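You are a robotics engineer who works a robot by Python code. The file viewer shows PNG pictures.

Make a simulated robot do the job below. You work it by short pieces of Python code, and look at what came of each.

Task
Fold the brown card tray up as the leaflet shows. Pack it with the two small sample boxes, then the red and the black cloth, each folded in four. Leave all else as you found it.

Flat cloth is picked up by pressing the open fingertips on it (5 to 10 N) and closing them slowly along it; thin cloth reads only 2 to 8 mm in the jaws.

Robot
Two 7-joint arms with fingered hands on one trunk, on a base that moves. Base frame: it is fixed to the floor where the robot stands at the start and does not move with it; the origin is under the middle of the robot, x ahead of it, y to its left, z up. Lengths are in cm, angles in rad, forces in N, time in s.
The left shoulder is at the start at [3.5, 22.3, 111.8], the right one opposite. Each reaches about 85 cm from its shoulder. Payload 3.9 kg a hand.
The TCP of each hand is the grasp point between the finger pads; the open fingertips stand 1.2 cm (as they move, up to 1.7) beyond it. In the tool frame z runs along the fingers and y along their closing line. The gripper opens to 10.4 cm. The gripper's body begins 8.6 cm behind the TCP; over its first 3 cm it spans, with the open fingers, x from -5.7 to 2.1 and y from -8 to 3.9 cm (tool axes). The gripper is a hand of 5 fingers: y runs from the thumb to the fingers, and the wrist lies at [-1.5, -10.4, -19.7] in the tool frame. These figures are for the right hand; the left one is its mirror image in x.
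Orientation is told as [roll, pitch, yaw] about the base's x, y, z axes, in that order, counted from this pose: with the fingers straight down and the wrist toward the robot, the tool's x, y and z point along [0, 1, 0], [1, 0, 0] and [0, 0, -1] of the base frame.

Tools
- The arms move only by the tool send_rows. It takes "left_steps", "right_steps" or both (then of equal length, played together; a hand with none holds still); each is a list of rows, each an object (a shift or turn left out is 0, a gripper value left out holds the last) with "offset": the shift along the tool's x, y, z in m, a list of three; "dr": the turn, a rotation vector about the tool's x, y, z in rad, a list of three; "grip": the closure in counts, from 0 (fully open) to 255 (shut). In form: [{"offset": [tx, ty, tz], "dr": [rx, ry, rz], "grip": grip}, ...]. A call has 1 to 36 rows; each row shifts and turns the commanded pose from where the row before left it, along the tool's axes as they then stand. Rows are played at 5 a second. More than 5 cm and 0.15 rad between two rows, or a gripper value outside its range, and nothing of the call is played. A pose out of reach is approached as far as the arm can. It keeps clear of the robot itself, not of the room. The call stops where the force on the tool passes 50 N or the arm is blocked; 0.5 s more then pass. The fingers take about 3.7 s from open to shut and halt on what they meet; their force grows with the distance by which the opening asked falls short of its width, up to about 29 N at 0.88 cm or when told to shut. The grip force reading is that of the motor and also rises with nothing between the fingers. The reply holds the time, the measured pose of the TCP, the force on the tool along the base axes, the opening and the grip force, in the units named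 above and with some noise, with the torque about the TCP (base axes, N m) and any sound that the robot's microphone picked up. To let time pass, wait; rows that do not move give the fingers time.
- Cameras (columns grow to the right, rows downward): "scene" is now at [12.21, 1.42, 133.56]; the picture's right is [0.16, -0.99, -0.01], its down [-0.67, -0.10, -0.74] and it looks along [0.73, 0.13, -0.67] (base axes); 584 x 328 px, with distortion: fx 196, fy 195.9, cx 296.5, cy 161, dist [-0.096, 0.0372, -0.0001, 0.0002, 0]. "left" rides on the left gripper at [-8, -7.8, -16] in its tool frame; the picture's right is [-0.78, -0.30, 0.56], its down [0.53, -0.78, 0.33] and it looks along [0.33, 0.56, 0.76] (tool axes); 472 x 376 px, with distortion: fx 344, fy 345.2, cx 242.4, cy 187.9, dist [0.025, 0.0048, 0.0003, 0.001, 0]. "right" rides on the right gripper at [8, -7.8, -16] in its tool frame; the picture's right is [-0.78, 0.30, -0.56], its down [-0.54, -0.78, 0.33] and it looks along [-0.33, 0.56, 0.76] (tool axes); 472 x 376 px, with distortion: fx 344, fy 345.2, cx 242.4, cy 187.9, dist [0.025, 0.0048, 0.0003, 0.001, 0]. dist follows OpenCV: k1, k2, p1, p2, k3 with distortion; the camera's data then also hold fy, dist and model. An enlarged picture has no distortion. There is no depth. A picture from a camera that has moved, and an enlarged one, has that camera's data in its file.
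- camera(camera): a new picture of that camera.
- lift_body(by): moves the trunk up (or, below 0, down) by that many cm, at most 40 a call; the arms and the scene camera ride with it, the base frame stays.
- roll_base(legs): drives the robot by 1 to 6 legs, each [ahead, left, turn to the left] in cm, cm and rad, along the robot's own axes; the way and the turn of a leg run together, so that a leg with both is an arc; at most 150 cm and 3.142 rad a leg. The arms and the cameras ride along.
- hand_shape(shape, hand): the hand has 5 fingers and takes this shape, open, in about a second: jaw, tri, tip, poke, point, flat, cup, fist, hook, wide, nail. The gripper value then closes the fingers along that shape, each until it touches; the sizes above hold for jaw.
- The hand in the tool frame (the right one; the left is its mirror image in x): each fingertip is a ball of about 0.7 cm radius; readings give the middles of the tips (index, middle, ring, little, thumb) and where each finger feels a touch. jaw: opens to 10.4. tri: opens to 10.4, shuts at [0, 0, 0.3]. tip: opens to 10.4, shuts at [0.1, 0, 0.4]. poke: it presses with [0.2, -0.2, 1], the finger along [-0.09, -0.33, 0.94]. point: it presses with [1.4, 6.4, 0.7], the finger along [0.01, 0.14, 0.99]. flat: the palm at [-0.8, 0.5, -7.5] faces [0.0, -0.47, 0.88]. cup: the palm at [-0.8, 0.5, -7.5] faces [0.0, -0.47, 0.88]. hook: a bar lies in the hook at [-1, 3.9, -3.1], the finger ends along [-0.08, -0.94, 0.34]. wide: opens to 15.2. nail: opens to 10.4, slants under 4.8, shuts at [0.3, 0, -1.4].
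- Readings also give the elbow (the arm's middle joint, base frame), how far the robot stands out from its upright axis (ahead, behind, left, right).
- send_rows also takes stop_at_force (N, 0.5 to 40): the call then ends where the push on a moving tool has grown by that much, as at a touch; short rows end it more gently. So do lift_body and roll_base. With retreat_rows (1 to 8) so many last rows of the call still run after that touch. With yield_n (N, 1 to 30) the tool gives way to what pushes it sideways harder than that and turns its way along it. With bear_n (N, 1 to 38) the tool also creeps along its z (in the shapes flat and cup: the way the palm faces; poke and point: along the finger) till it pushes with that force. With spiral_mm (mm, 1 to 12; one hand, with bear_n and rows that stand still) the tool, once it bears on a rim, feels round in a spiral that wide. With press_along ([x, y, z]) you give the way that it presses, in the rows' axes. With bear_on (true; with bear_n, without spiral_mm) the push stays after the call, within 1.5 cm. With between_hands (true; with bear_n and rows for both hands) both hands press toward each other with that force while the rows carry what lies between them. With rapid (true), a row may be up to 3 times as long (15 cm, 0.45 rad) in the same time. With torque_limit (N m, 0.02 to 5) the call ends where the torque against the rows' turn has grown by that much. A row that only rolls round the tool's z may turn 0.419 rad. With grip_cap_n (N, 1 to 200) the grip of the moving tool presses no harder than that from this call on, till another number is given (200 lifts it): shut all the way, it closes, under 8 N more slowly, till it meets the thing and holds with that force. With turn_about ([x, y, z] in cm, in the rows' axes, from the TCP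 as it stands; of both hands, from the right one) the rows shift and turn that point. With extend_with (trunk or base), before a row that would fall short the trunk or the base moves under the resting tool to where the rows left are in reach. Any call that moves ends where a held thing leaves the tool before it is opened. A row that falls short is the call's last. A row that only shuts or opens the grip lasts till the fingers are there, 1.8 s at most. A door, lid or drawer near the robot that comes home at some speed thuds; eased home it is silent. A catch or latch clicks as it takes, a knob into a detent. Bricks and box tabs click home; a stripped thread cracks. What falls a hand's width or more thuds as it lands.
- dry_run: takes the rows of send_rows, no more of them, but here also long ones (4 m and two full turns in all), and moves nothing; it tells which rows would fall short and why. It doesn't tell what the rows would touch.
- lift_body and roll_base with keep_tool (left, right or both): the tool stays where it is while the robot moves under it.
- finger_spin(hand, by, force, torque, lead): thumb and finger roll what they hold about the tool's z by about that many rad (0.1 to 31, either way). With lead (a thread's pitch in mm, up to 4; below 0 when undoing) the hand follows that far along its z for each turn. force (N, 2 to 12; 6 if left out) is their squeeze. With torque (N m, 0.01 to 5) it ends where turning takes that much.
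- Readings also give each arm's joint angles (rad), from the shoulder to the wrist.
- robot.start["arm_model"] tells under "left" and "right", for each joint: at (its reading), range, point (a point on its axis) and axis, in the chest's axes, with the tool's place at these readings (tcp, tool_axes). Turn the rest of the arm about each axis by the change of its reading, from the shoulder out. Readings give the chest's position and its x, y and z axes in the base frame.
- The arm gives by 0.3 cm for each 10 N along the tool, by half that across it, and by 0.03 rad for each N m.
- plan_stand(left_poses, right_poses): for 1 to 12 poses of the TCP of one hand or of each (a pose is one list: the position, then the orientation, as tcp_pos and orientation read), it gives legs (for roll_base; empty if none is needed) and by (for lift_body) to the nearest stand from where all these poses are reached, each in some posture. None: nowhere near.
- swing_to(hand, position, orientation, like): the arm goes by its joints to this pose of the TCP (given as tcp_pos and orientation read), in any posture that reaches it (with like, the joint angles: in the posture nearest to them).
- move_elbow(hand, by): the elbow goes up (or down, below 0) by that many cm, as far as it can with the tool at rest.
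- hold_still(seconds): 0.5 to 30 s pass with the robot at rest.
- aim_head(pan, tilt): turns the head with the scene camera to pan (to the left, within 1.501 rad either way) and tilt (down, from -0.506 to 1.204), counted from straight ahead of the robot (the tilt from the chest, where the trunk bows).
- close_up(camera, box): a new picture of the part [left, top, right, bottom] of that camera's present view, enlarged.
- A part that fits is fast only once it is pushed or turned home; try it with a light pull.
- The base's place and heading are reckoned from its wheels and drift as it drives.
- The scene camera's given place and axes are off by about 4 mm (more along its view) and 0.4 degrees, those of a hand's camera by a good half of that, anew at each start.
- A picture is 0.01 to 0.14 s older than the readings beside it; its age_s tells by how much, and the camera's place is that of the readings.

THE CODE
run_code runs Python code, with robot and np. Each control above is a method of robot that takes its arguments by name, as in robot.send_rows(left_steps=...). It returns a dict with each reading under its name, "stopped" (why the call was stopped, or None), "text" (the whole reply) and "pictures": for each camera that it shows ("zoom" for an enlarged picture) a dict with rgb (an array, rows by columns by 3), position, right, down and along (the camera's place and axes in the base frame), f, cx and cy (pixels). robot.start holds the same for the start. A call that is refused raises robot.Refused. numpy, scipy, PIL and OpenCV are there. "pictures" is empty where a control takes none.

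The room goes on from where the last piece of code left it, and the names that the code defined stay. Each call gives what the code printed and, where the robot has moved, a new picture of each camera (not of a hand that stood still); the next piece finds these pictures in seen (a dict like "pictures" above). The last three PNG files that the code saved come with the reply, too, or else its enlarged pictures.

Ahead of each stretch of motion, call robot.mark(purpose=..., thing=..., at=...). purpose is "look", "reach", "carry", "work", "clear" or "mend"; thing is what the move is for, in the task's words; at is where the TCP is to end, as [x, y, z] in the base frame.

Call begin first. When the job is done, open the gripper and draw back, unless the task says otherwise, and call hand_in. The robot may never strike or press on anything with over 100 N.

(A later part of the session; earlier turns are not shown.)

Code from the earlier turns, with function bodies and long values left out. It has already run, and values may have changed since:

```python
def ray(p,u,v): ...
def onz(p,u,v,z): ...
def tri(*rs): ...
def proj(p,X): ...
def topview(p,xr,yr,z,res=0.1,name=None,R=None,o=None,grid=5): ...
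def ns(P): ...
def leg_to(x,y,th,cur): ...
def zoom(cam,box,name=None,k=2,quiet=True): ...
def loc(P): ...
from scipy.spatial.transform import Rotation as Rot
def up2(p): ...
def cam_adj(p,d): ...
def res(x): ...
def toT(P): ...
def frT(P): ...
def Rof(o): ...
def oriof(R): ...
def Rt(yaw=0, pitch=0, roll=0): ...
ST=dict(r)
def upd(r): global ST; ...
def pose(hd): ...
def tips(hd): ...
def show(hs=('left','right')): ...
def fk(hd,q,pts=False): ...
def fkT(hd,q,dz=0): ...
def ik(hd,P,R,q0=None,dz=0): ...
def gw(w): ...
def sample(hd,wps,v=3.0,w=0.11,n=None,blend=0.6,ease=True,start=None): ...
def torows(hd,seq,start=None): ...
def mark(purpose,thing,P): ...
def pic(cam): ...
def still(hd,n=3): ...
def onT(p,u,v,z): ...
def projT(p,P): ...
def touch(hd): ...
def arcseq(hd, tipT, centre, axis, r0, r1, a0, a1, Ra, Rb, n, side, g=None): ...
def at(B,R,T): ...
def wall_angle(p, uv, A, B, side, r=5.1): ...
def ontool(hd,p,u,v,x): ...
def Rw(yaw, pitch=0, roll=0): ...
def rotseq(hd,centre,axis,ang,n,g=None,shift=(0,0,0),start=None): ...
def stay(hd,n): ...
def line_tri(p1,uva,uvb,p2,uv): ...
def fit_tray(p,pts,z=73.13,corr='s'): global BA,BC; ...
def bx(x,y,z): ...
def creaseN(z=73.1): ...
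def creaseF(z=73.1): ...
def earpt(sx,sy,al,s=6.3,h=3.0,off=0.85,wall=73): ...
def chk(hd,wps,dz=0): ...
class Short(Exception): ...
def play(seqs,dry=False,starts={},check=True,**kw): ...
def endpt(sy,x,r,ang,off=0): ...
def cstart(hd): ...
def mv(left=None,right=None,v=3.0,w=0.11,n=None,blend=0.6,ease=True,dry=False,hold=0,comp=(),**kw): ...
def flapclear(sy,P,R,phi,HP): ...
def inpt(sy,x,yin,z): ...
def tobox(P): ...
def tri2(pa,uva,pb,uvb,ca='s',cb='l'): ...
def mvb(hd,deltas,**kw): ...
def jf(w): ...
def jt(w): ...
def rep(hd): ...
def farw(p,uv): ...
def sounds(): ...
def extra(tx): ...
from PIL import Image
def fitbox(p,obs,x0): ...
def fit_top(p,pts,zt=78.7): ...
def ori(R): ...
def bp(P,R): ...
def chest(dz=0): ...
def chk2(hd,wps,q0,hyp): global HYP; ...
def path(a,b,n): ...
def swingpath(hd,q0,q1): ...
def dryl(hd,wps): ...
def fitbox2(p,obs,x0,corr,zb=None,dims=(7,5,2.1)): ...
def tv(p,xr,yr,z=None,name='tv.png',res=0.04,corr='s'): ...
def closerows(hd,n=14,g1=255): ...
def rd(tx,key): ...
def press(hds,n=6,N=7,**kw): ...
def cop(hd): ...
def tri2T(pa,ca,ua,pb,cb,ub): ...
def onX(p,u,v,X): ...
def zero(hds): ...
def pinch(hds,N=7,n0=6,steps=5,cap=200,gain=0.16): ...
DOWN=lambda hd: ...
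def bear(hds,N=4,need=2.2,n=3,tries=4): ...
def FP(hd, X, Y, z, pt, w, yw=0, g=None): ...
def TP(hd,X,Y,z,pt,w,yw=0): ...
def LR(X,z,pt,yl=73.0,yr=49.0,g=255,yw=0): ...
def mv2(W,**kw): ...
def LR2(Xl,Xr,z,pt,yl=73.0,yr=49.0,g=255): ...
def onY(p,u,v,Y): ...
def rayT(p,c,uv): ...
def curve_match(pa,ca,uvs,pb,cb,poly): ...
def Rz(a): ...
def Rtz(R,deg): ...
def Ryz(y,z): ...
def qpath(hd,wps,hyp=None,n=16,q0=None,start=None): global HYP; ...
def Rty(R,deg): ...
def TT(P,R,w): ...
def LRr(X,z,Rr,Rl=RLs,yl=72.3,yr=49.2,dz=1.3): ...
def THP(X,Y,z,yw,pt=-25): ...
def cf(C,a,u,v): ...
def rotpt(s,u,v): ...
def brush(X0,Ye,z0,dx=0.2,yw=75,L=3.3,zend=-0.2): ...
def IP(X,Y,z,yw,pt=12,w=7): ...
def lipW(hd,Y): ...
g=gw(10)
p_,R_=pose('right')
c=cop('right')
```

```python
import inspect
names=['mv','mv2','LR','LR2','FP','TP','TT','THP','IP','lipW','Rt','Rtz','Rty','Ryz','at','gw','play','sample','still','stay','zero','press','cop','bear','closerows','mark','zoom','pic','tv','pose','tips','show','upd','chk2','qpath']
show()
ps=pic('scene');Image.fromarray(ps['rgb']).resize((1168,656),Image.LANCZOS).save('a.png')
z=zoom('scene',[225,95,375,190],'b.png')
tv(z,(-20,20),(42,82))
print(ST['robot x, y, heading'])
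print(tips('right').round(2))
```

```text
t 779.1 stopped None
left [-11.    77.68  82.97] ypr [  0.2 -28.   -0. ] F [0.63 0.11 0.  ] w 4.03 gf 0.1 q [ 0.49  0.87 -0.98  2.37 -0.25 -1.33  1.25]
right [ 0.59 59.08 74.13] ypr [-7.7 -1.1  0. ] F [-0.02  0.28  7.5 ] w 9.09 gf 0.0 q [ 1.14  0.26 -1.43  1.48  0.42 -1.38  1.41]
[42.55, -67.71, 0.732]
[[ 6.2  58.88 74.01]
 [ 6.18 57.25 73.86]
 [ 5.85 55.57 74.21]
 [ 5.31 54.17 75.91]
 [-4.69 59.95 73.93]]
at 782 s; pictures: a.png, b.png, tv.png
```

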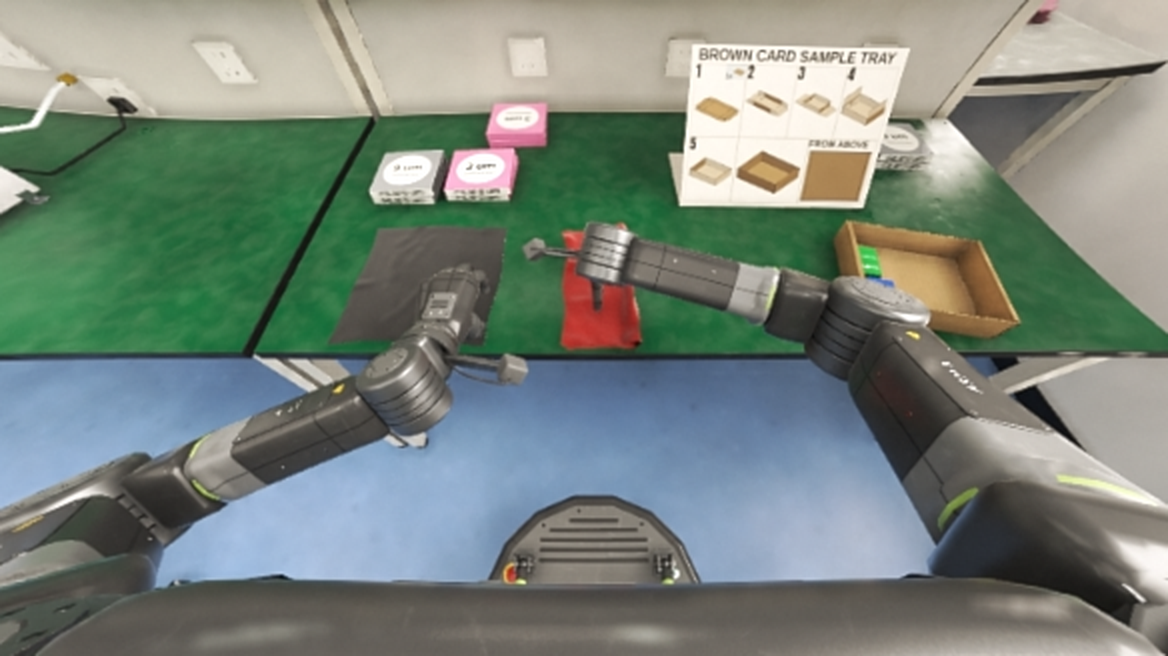

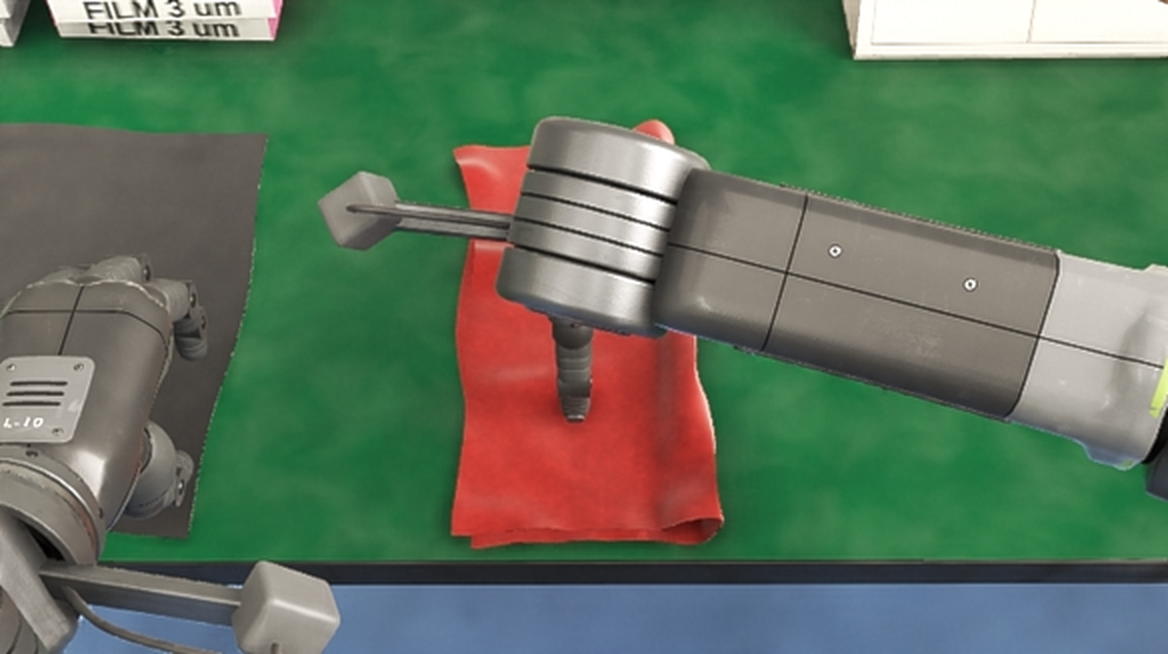

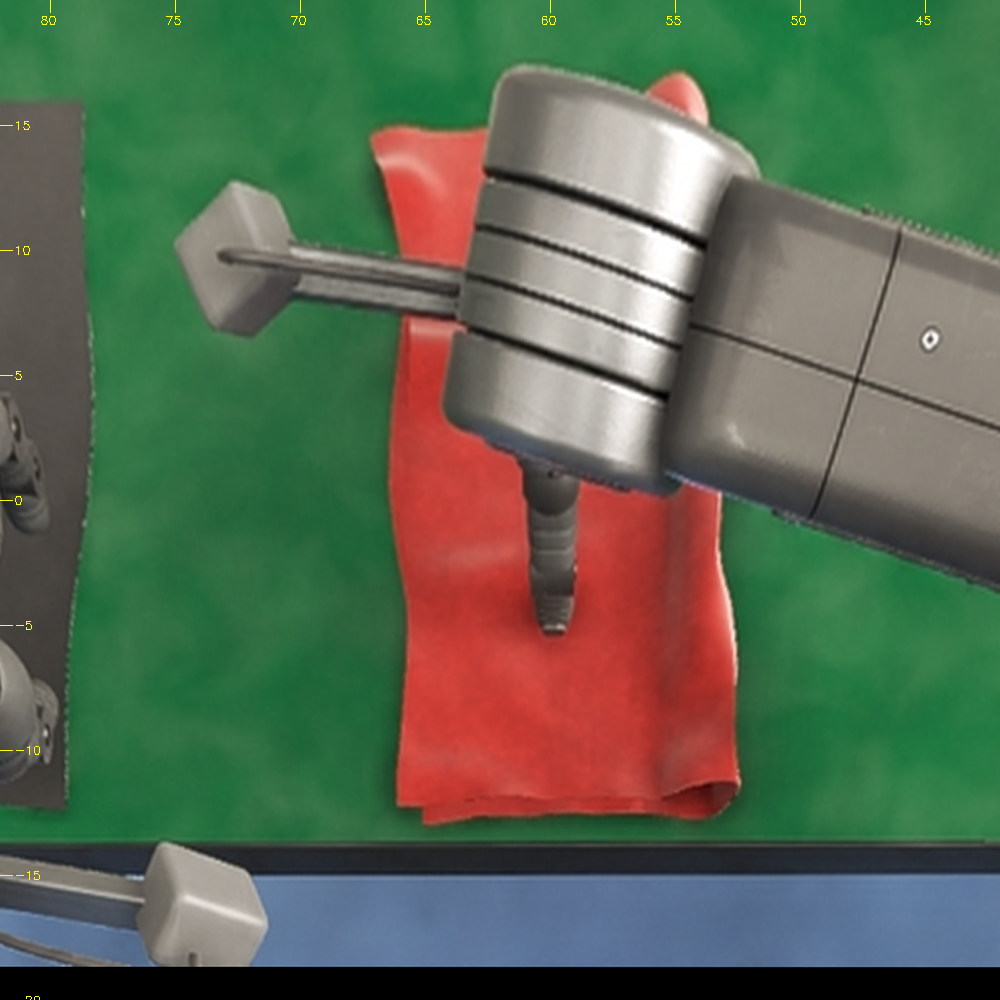

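```python
YW=27
def RR(hd,th,yw=None,rz=0):
    yw=YW if yw is None else yw
    return Rot.from_euler('z',rz,degrees=True).as_matrix()@Rot.from_euler('y',th,degrees=True).as_matrix()@Rt(yw if hd=='right' else -yw,-62)
YL,YR=63.5,54.7
def Q(X,z,th,g=255,yl=None,yr=None): return ([X,yl or YL,z],RR('left',th),g),([X,yr or YR,z],RR('right',th),g)
W=[Q(-14.7,73.5,0),Q(-15,77,4),Q(-16,89,25),Q(-17.5,99,45),Q(-17.5,95,45),Q(-8,93,45),Q(5,85.5,45),Q(-2,82,38),Q(-10.6,75.5,27)]
for hyp in [(-61.7,60.4,0,112),(-54.9,60.4,0,112)]:
    print(hyp)
    chk2('left',[w[0] for w in W],ST['left_joint angles'],hyp)
    chk2('right',[w[1] for w in W],[0.5,-0.87,0.98,2.37,0.25,-1.33,-1.25] if False else ST['right_joint angles'],hyp)
print([j['range'] for j in robot.start['arm_model']['right']['joints']] if 'joints' in robot.start['arm_model']['right'] else robot.start['arm_model']['right'])
```

```text
(-61.7, 60.4, 0, 112)
l [-14.7  63.5  73.5] [ 0.68  0.61 -1.6   1.64 -1.48 -1.    2.26] 0.0 elb [-43. 100.  88.]
l [-15.   63.5  77. ] [ 0.72  0.68 -1.58  1.82 -1.29 -0.94  2.11] 0.0 elb [-42. 102.  90.]
l [-16.   63.5  89. ] [ 1.16  0.8  -1.61  2.29 -0.29 -1.03  1.71] 0.0 elb [-37. 105. 100.]
l [-17.5  63.5  99. ] [ 1.56  0.81 -1.42  2.35  0.66 -1.14  1.53] 0.01 elb [-34. 105. 110.]
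l [-17.5  63.5  95. ] [ 1.46  0.81 -1.47  2.34  0.52 -1.1   1.56] 0.0 elb [-35. 105. 107.]
l [-8.  63.5 93. ] [ 1.46  0.73 -1.5   1.99  0.59 -0.86  1.41] 0.0 elb [-33. 103. 107.]
l [ 5.  63.5 85.5] [ 1.44  0.49 -1.61  1.35  0.75 -0.46  1.16] 0.0 elb [-29.  96. 105.]
l [-2.  63.5 82. ] [ 1.12  0.61 -1.39  1.66  0.2  -0.6   1.38] 0.0 elb [-34. 100.  98.]
l [-10.6  63.5  75.5] [ 0.66  0.64 -1.23  1.83 -0.52 -0.61  1.61] 0.0 elb [-43. 101.  89.]
r [-14.7  54.7  73.5] [ 1.1   0.55 -2.22  1.66 -1.2  -1.38  2.41] 0.0 elb [-34.  22.  96.]
r [-15.   54.7  77. ] [ 1.2   0.62 -2.22  1.84 -1.11 -1.32  2.33] 0.0 elb [-34.  20.  98.]
r [-16.   54.7  89. ] [ 1.67  0.78 -2.18  2.31 -0.39 -1.09  2.15] 0.0 elb [-34.  16. 111.]
r [-17.5  54.7  99. ] [ 2.22  0.81 -2.16  2.37  0.55 -0.79  1.97] 0.01 elb [-37.  16. 123.]
r [-17.5  54.7  95. ] [ 2.08  0.8  -2.16  2.36  0.38 -0.83  2.02] 0.01 elb [-36.  16. 120.]
r [-8.  54.7 93. ] [ 2.01  0.69 -2.18  2.01  0.4  -0.58  1.97] 0.0 elb [-33.  18. 120.]
r [ 5.  54.7 85.5] [ 1.76  0.45 -2.17  1.36  0.38 -0.23  1.95] 0.0 elb [-28.  25. 114.]
r [-2.  54.7 82. ] [ 1.53  0.64 -1.96  1.68 -0.08 -0.53  2.05] 0.0 elb [-31.  20. 107.]
r [-10.6  54.7  75.5] [ 1.22  0.71 -1.95  1.84 -0.67 -0.84  2.23] 0.0 elb [-35.  18. 100.]
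(-54.9, 60.4, 0, 112)
l [-14.7  63.5  73.5] [ 0.57  0.66 -1.64  1.79 -1.53 -1.09  2.16] 0.0 elb [-39. 101.  88.]
l [-15.   63.5  77. ] [ 0.6   0.72 -1.61  1.97 -1.37 -1.04  2.02] 0.0 elb [-39. 103.  89.]
l [-16.   63.5  89. ] [ 0.98  0.82 -1.58  2.48 -0.4  -1.19  1.62] 0.02 elb [-33. 105.  97.]
l [-17.5  63.5  99. ] [ 1.49  0.77 -1.33  2.49  0.68 -1.32  1.57] 1.96 elb [-27. 104. 108.]
l [-17.5  63.5  95. ] [ 1.4   0.79 -1.44  2.49  0.49 -1.25  1.62] 1.85 elb [-28. 105. 106.]
l [-8.  63.5 93. ] [ 1.39  0.79 -1.46  2.24  0.49 -1.02  1.51] 0.0 elb [-28. 105. 105.]
l [ 5.  63.5 85.5] [ 1.35  0.62 -1.53  1.67  0.52 -0.63  1.34] 0.0 elb [-25. 100. 103.]
l [-2.  63.5 82. ] [ 1.07  0.71 -1.44  1.92  0.05 -0.75  1.52] 0.0 elb [-29. 102.  97.]
l [-10.6  63.5  75.5] [ 0.7   0.74 -1.45  2.02 -0.67 -0.81  1.77] 0.0 elb [-36. 103.  91.]
r [-14.7  54.7  73.5] [ 1.03  0.58 -2.28  1.8  -1.27 -1.51  2.29] 0.0 elb [-29.  22.  94.]
r [-15.   54.7  77. ] [ 1.12  0.64 -2.27  1.98 -1.18 -1.46  2.21] 0.0 elb [-29.  20.  97.]
r [-16.   54.7  89. ] [ 1.61  0.78 -2.26  2.49 -0.48 -1.31  2.11] 0.28 elb [-27.  16. 109.]
r [-17.5  54.7  99. ] [ 2.46  0.69 -2.37  2.49  0.49 -0.75  2.24] 2.63 elb [-32.  18. 130.]
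r [-17.5  54.7  95. ] [ 2.27  0.69 -2.37  2.49  0.28 -0.86  2.29] 2.53 elb [-29.  18. 125.]
r [-8.  54.7 93. ] [ 2.17  0.67 -2.37  2.26  0.21 -0.72  2.27] 0.0 elb [-28.  19. 123.]
r [ 5.  54.7 85.5] [ 1.87  0.53 -2.29  1.69  0.08 -0.42  2.29] 0.0 elb [-23.  23. 116.]
r [-2.  54.7 82. ] [ 1.7   0.64 -2.24  1.94 -0.24 -0.74  2.33] 0.0 elb [-24.  20. 112.]
r [-10.6  54.7  75.5] [ 1.39  0.64 -2.3   2.03 -0.7  -1.15  2.36] 0.0 elb [-26.  20. 103.]
{'at': [0.62762, 0.68417, -0.65188, 2.38569, 0.46653, -1.81462, 0.93794], 'range': [[-1.15192, 2.96706], [-0.40143, 2.56563], [-2.56563, 2.56563], [0.03491, 2.51327], [-2.86234, 2.86234], [-2.00713, 2.00713], [-3.00197, 3.00197]], 'point': [[3.89, -15.35, 0.06], [3.89, -22.3, 0.06], [8.37, -28.51, -6.1], [20.55, -42.07, -20.16], [25.0, -34.68, -15.34], [30.43, -18.59, -3.74], [34.11, -18.58, -7.83]], 'axis': [[0.0, -1.0, 0.0001], [-0.8089, 0.0, -0.5879], [0.4556, -0.6321, -0.6268], [0.1953, -0.6159, 0.7632], [0.2643, 0.7825, 0.5638], [0.5993, -0.5913, 0.5396], [0.6695, 0.0006, -0.7429]], 'slides': [False, False, False, False, False, False, False], 'tcp': [42.56, -17.08, -22.48], 'tool_axes': [[-0.0006, 1.0, 0.0003], [0.9962, 0.0005, 0.0876], [0.0876, 0.0003, -0.9962]]}
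at 782 s; pictures: none, as the robot has not moved
```

```python
p,R=pose('right')
mark('work','red cloth',[p[0]-3.5,p[1],p[2]])
mv(right=[([p[0]-3.5,p[1],p[2]],R)],v=0.7,bear_n=7)
show(['right'])
p,R=pose('right')
mark('reach','red cloth',[-17.2,YR,80.5])
pl,Rl=pose('left')
WR=[([p[0],p[1],77.2],Rt(-6,-4),0),([-6,57,80.5],Rt(12,-33),gw(7.5)),([-10.4,YR-0.6,80.5],RR('right',0),gw(5.5))]
WL=[(pl+[0,-0.5,0],Rt(-2,-31),gw(4.2)),([-11,72.5,82.5],Rt(-14,-46),gw(5)),([-10.4,YL+0.6,80.5],RR('left',0),gw(5.5))]
mv(left=WL,right=WR,n=17,dry=True)
```

```text
t 783.6 stopped None
right [-2.85 59.07 74.14] ypr [-8. -1.  0.] F [ 0.86 -0.24  5.9 ] w 9.09 gf 0.0 q [ 1.1   0.3  -1.44  1.62  0.38 -1.47  1.47]
every row is in reach
left fingertips at the last pose, as now bent (base frame): [[75.0, -35.5, 82.7], [74.6, -33.9, 82.7], [73.8, -32.4, 82.9], [72.5, -31.3, 83.7], [72.3, -35.6, 77.9]]
right fingertips at the last pose, as now bent (base frame): [[80.3, -40.0, 84.9], [81.9, -40.5, 85.1], [83.4, -41.5, 85.2], [84.2, -43.6, 85.8], [78.9, -45.1, 75.3]]
at 784 s; pictures: scene, right
```

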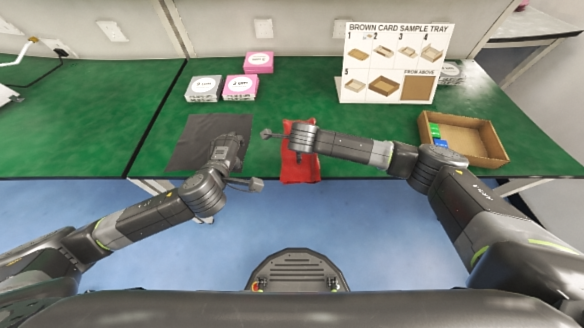

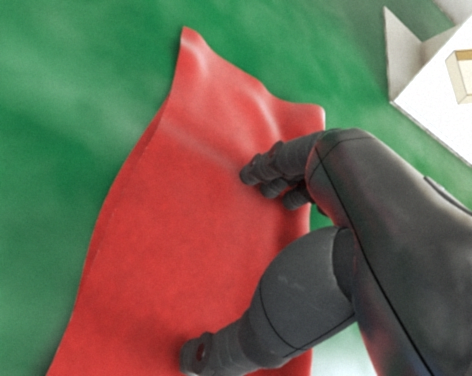

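```python
mv(left=WL,right=WR,n=17)
cur=ST['robot x, y, heading'];tg=frT([-61.7,60.4,0]);lg=leg_to(tg[0],tg[1],0.730,cur);print(lg)
upd(robot.roll_base(legs=[lg]))
show()
z=zoom('scene',[225,85,375,180],'b.png')
tv(z,(-22,18),(42,82))
```

```text
[-6.842211238456229, -0.021153401513517408, -0.0020000000000000018]
t 792.0 stopped None
left [-17.4   63.82  80.53] ypr [-27.7 -62.2   0.7] F [1.26 0.35 0.  ] w 5.37 gf 0.0 q [ 0.33  0.67 -1.12  1.95 -1.48 -0.69  1.97]
right [-17.55  53.89  80.19] ypr [ 26.7 -61.9  -0.4] F [ 0.78 -0.03  0.8 ] w 5.43 gf 0.1 q [ 0.87  0.79 -1.81  1.96 -1.31 -1.13  2.14]
at 792 s; pictures: scene, right, left, b.png, tv.png
```

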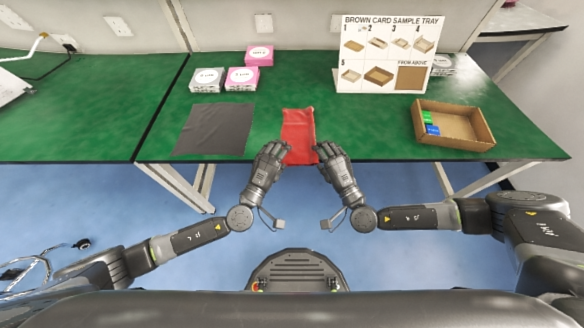

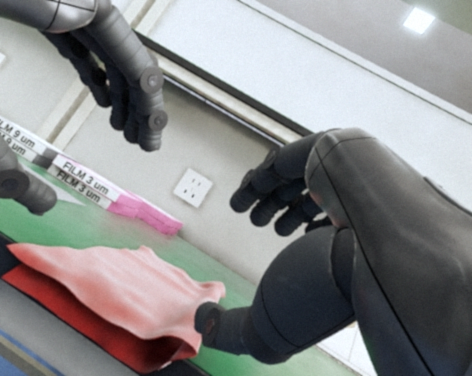

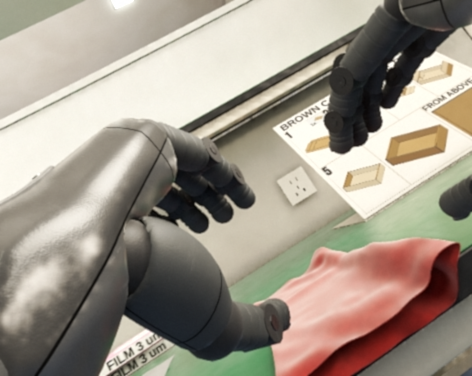

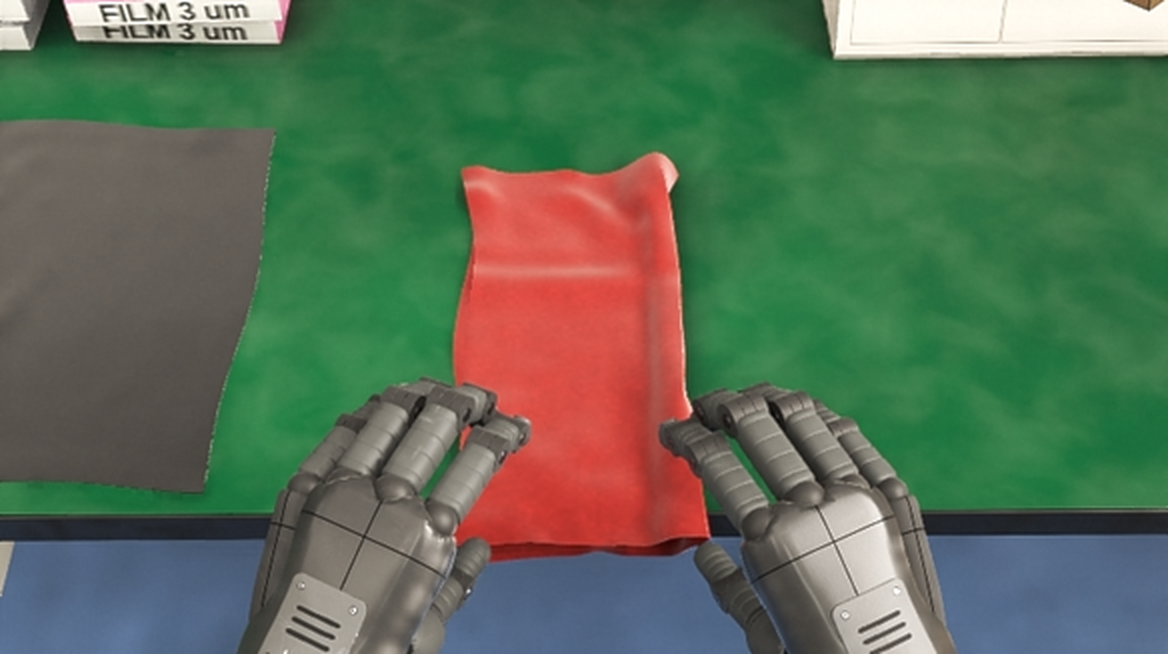

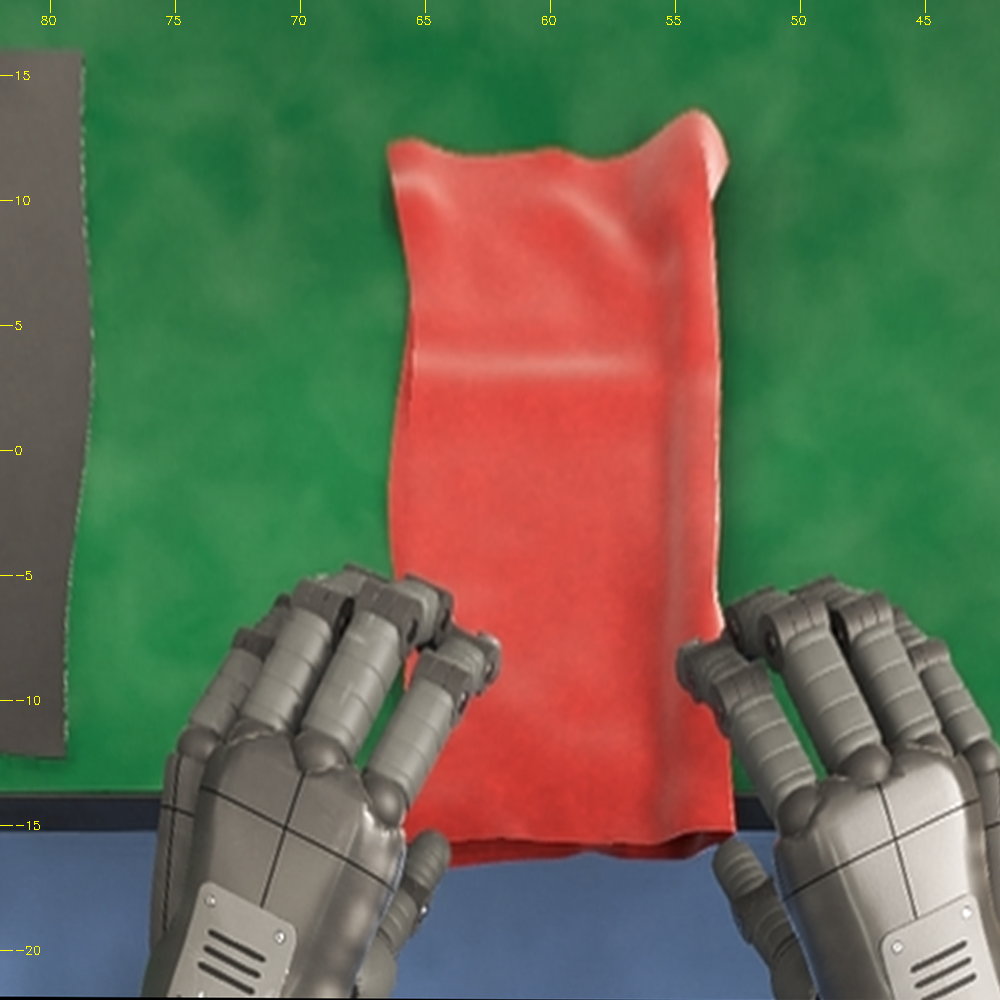

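```python
zr=zoom('right',[0,190,236,376],'a.png')
zl=zoom('left',[236,190,472,376],'b.png')
```

```text
at 792 s; pictures: a.png, b.png
```

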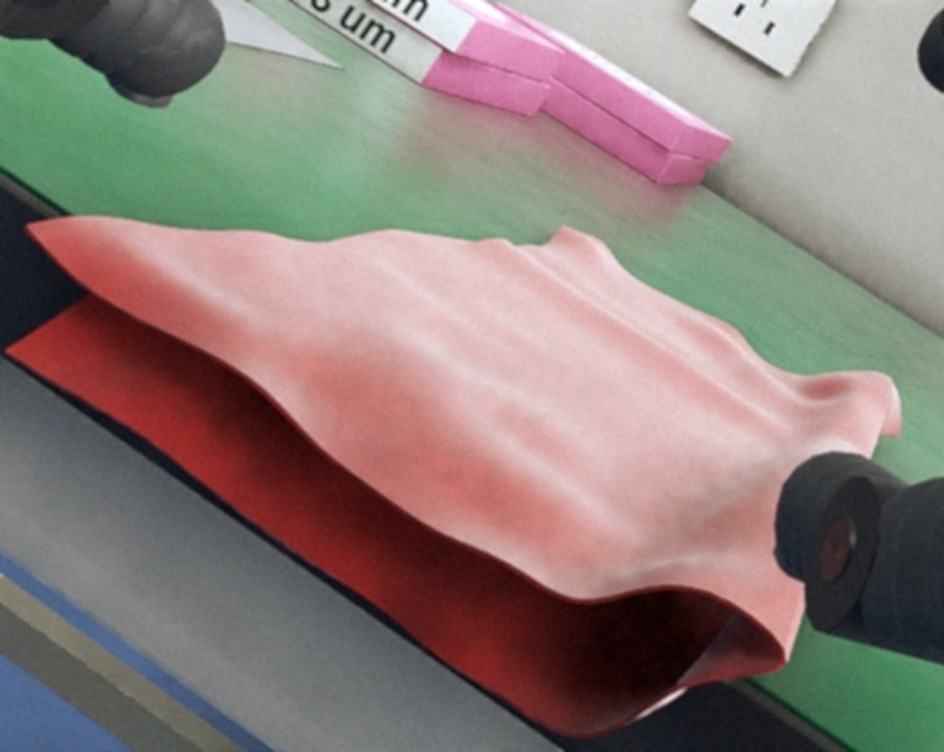

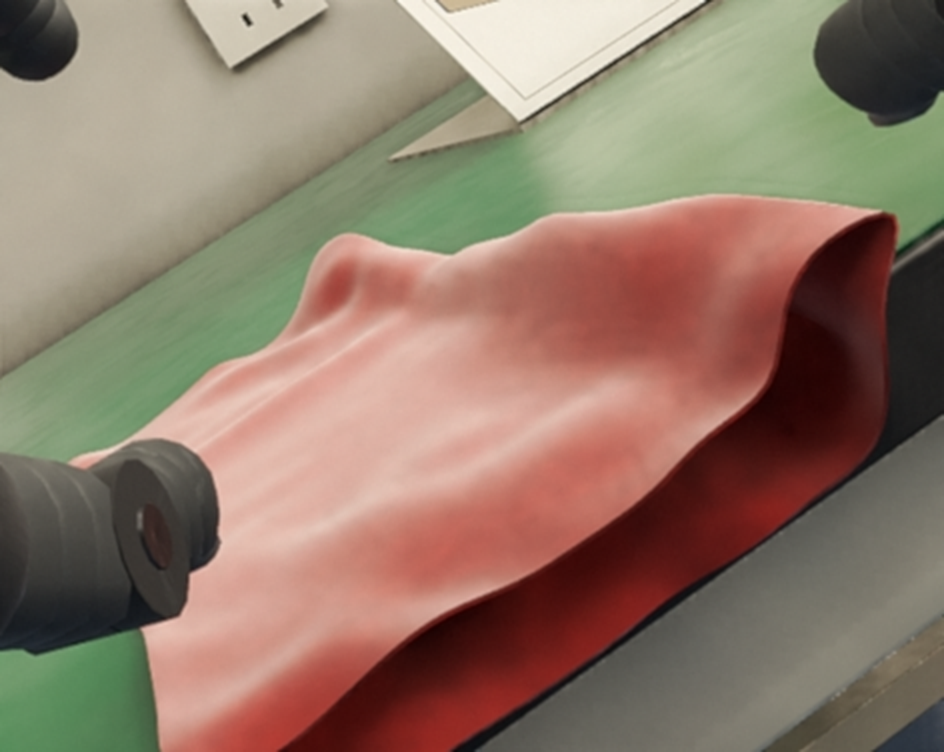

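```python
low_l=[(455,751),(560,680),(700,585),(800,512),(862,462),(884,410),(886,300),(895,220)]
top_l=[(280,751),(400,645),(520,580),(650,490),(760,395),(795,280),(885,213)]
print('low');curve_match(zr,'r',[(200,480),(300,545),(400,615),(500,690),(580,737),(650,712)],zl,'l',low_l)
print('top');curve_match(zr,'r',[(150,322),(300,425),(450,535),(580,602),(690,587),(785,660)],zl,'l',top_l)
for uv,X in [((6,352),-15.3),((26,228),-15.7)]:
    o,d=rayT(zr,'r',uv);print((o+d*(X-o[0])/d[0]).round(2))
# bench top edge check
for uv in [(0,165),(760,690),(860,750)]:
    o,d=rayT(zr,'r',uv);print((o+d*(73-o[2])/d[2]).round(2))
print(tips('left').round(2),tips('right').round(2))
```

```text
low
(200, 480) [870. 444.] (array([-23.28,  58.5 ,  74.98]), 0.0)
(300, 545) [874. 435.] (array([-21.89,  57.75,  74.42]), 0.0)
(400, 615) [875. 432.] (array([-20.07,  56.86,  73.64]), 0.0)
(500, 690) [873. 437.] (array([-17.6 ,  55.74,  72.52]), 0.0)
(580, 737) [878. 423.] (array([-15.73,  54.66,  71.82]), 0.0)
(650, 712) [885. 349.] (array([-15.9 ,  53.99,  72.68]), 0.01)
top
(150, 322) [389. 655.] (array([-16.98,  62.9 ,  73.57]), 0.0)
(300, 425) [399. 646.] (array([-11.63,  62.12,  71.6 ]), 0.0)
(450, 535) [374. 668.] (array([ 1.01, 61.58, 66.8 ]), 0.0)
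(580, 602) [767. 372.] (array([-15.79,  55.69,  73.33]), 0.0)
(690, 587) [885. 213.] (array([-18.56,  54.27,  75.17]), 0.04)
(785, 660) [876. 220.] (array([-15.6 ,  52.74,  74.19]), 0.01)
[-15.3   65.36  71.4 ]
[-15.7   66.03  73.19]
[-13.55  68.39  73.  ]
[-13.64  52.8   73.  ]
[-13.33  50.97  73.  ]
[[-15.97  62.38  83.34]
 [-15.22  63.91  83.32]
 [-14.69  65.54  83.63]
 [-14.94  67.26  84.33]
 [-18.57  64.52  77.34]] [[-15.97  55.29  83.05]
 [-15.27  53.74  82.97]
 [-14.88  52.16  83.34]
 [-15.08  50.43  84.08]
 [-18.81  53.28  77.03]]
at 792 s; pictures: none, as the robot has not moved
```

```python
YL,YR=63.3,54.65
def TTq(hd,X,z,th,w,Y=None):
    # pose by the thumb tip; the TCP keeps to the line Y
    R=RR(hd,th);P,_,g=TT([X,0,z],R,w);P[1]=Y or (YL if hd=='left' else YR);return (P,R,g)
def lip2(hd): return [TTq(hd,-18.3,71.0,-1,5.0),TTq(hd,-16.8,69.3,-3,4.6),TTq(hd,-15.0,69.2,-4,4.0),TTq(hd,-14.6,70.3,-4,2.6)]
for w_ in lip2('right'): print(w_[0].round(2),(w_[0]+w_[1]@[0.6,10.4*(1-w_[2]/255)/2+0.68,0.4]).round(2))
mark('reach','red cloth',lip2('right')[-1][0])
mv(left=lip2('left'),right=lip2('right'),v=1.6,blend=0.4)
show();print(tips('left').round(2),tips('right').round(2))
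```

```text
[-17.22  54.65  74.06] [-15.89  56.02  76.71]
[-15.9   54.65  72.21] [-14.74  55.98  74.72]
[-14.26  54.65  71.85] [-13.25  55.92  74.11]
[-14.11  54.65  72.32] [-13.34  55.77  73.94]
t 795.0 stopped None
left [-13.98  63.28  72.3 ] ypr [-31.2 -65.5   4.5] F [1.54 0.37 0.  ] w 2.79 gf 0.1 q [ 0.41  0.53 -1.24  1.52 -1.85 -0.82  2.39]
right [-14.    54.66  72.21] ypr [ 30.6 -65.2  -4.1] F [ 0.93 -0.16  1.  ] w 2.82 gf 0.1 q [ 0.81  0.61 -1.83  1.54 -1.49 -1.18  2.4 ]
[[-13.21  62.15  73.9 ]
 [-12.45  63.6   74.01]
 [-11.97  65.33  74.28]
 [-12.24  66.96  75.03]
 [-14.54  63.62  70.28]] [[-13.24  55.82  73.82]
 [-12.37  54.23  73.9 ]
 [-12.06  52.57  74.11]
 [-12.24  50.8   74.86]
 [-14.45  54.33  70.27]]
at 795 s; pictures: scene, right, left
```

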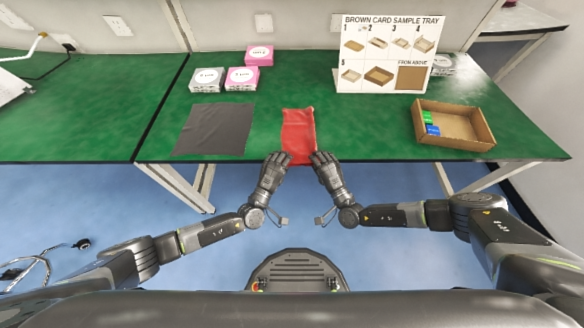

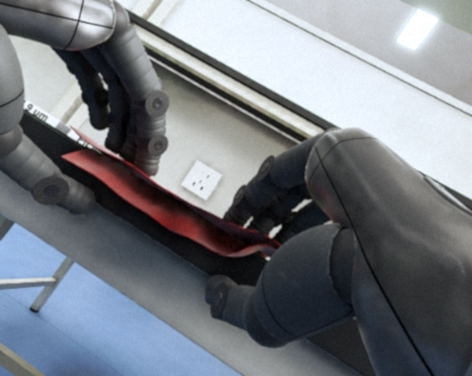

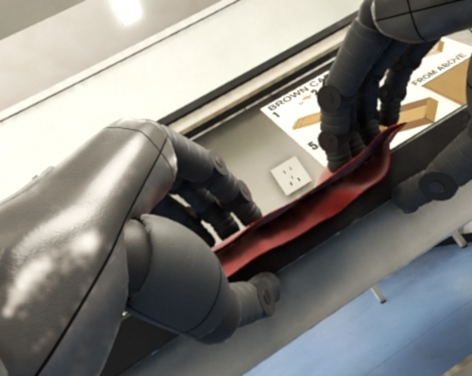

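```python
def lip3(hd):
    a=TTq(hd,-14.65,71.6,-3,1.25);b=TTq(hd,-14.8,72.8,-1,0.0);return [a,(b[0],b[1],255)]
print(lip3('right')[-1][0])
mark('reach','red cloth',lip3('right')[-1][0])
mv(left=lip3('left'),right=lip3('right'),n=7,hold=4,grip_cap_n=10,blend=0.3)
show();print(tips('left').round(2),tips('right').round(2))
zr=zoom('right',[20,90,320,330],'a.png');zl=zoom('left',[152,90,452,330],'b.png')
```

```text
[-14.72  54.65  73.63]
t 797.4 stopped None
left [-14.79  63.33  73.67] ypr [-28.  -63.    1.4] F [ 1.99 -0.17  2.8 ] w 0.0 gf 10.3 q [ 0.38  0.56 -1.19  1.63 -1.74 -0.75  2.28]
right [-14.71  54.62  73.66] ypr [ 28.4 -63.3  -1.5] F [ 1.06 -0.01  0.9 ] w 0.92 gf 9.8 q [ 0.82  0.65 -1.82  1.64 -1.44 -1.14  2.35]
[[-14.44  62.37  73.91]
 [-13.75  64.07  73.81]
 [-13.38  65.75  73.73]
 [-13.76  67.55  74.54]
 [-14.81  63.4   72.74]] [[-14.4   55.48  74.42]
 [-13.62  53.94  74.37]
 [-13.24  52.37  74.22]
 [-13.5   50.56  75.02]
 [-15.    54.68  73.19]]
at 798 s; pictures: scene, right, left, a.png, b.png
```

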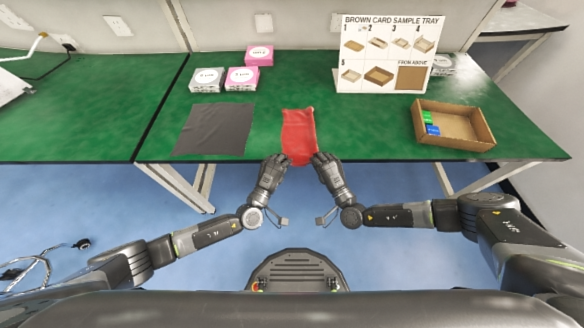

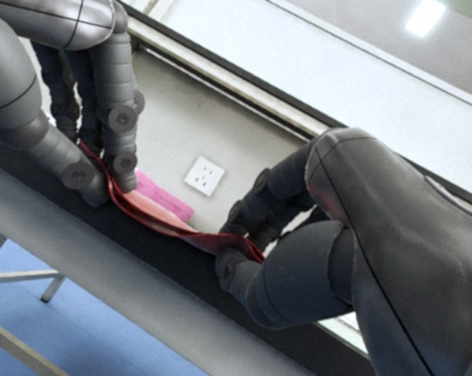

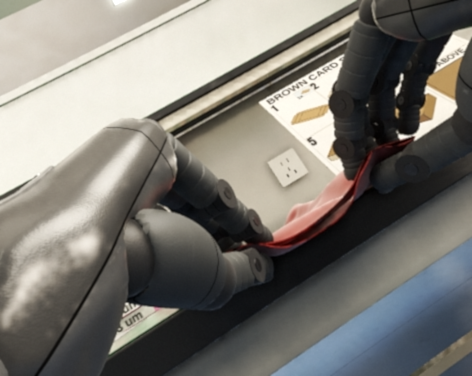

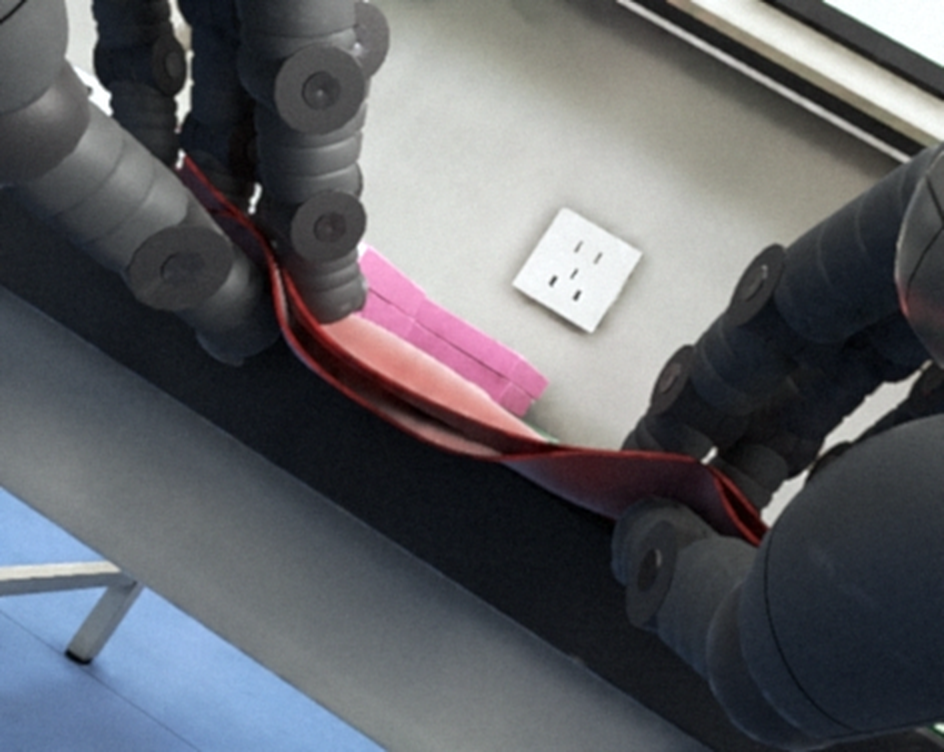

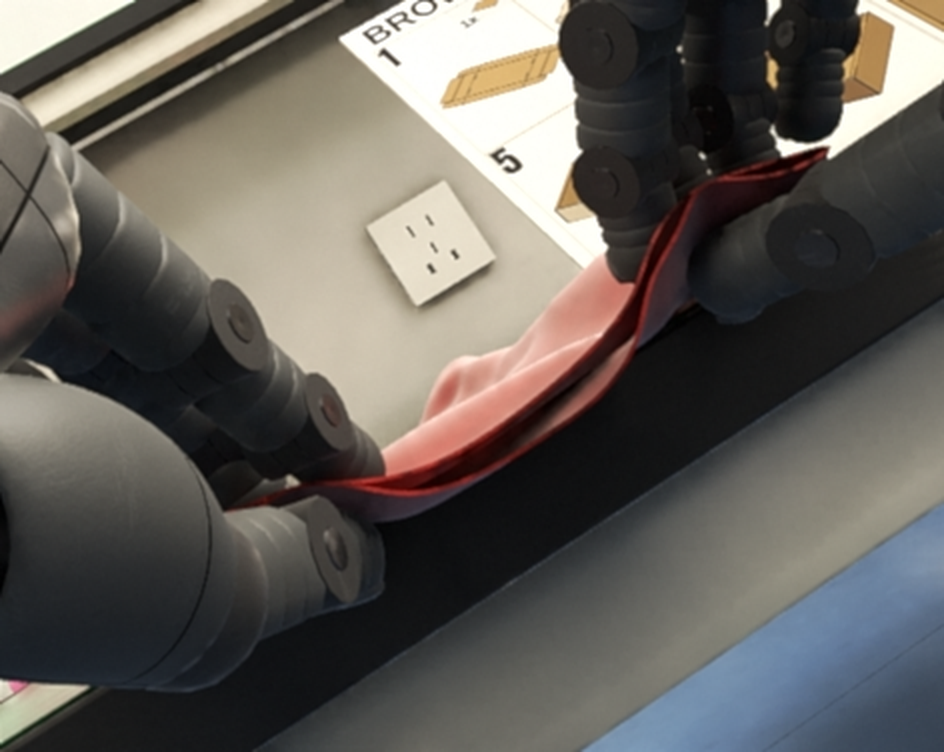

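```python
YL,YR=63.55,54.45
mark('work','red cloth',[-17.5,YR,99.3])
mv2([Q(-15,77,4),Q(-15.8,89,25),Q(-17.5,99.3,45)],v=2.0)
show()
z=zoom('scene',[225,80,375,190],'b.png')
```

```text
t 802.0 stopped None
left [-17.33  63.54  99.18] ypr [-12.8 -19.  -20.3] F [ 0.72 -1.45  0.1 ] w 0.0 gf 9.7 q [ 1.16  0.7  -0.98  2.35  0.65 -1.34  1.26]
right [-17.36  54.5   99.26] ypr [ 13.1 -19.1  20.1] F [0.53 1.94 0.7 ] w 0.88 gf 10.0 q [ 1.72  0.92 -1.61  2.37  0.69 -0.99  1.58]
at 802 s; pictures: scene, right, left, b.png
```

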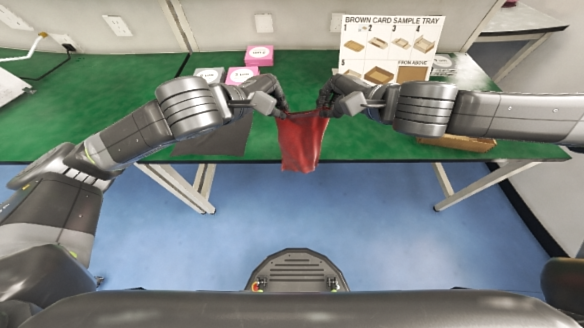

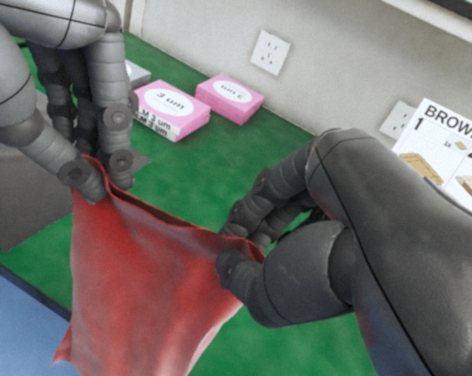

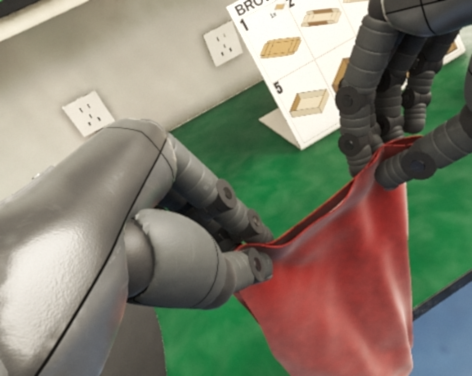

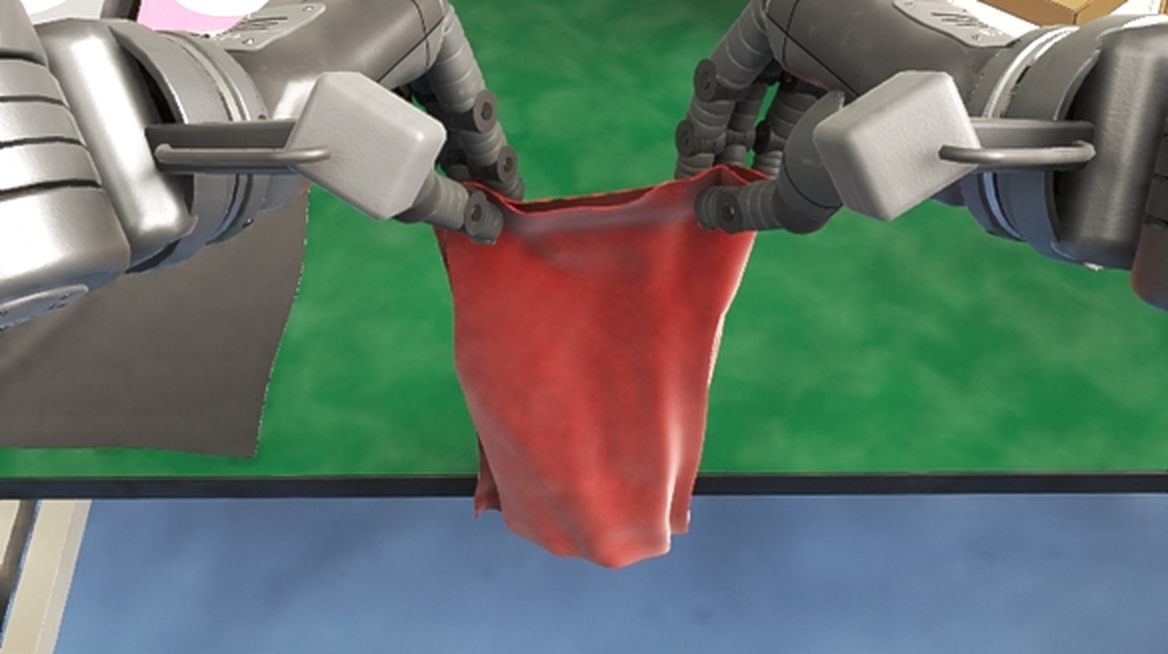

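```python
mark('work','red cloth',[4,YR,85.5])
mv2([Q(-16.5,92.5,45),Q(-8,89.5,45),Q(4,85.5,45)],v=1.5)
show()
z=zoom('scene',[225,80,375,190],'b.png')
tv(z,(-22,18),(42,82))
```

```text
t 807.0 stopped None
left [ 4.02 63.55 85.42] ypr [-13.2 -19.1 -19.7] F [ 0.62 -2.16 -0.1 ] w 0.0 gf 9.8 q [ 1.15  0.48 -1.17  1.42  0.71 -0.66  0.85]
right [ 3.97 54.44 85.44] ypr [ 13.2 -19.1  20.1] F [0.42 2.57 0.8 ] w 0.88 gf 10.0 q [ 1.56  0.57 -1.82  1.43  0.67 -0.37  1.38]
at 807 s; pictures: scene, right, left, b.png, tv.png
```

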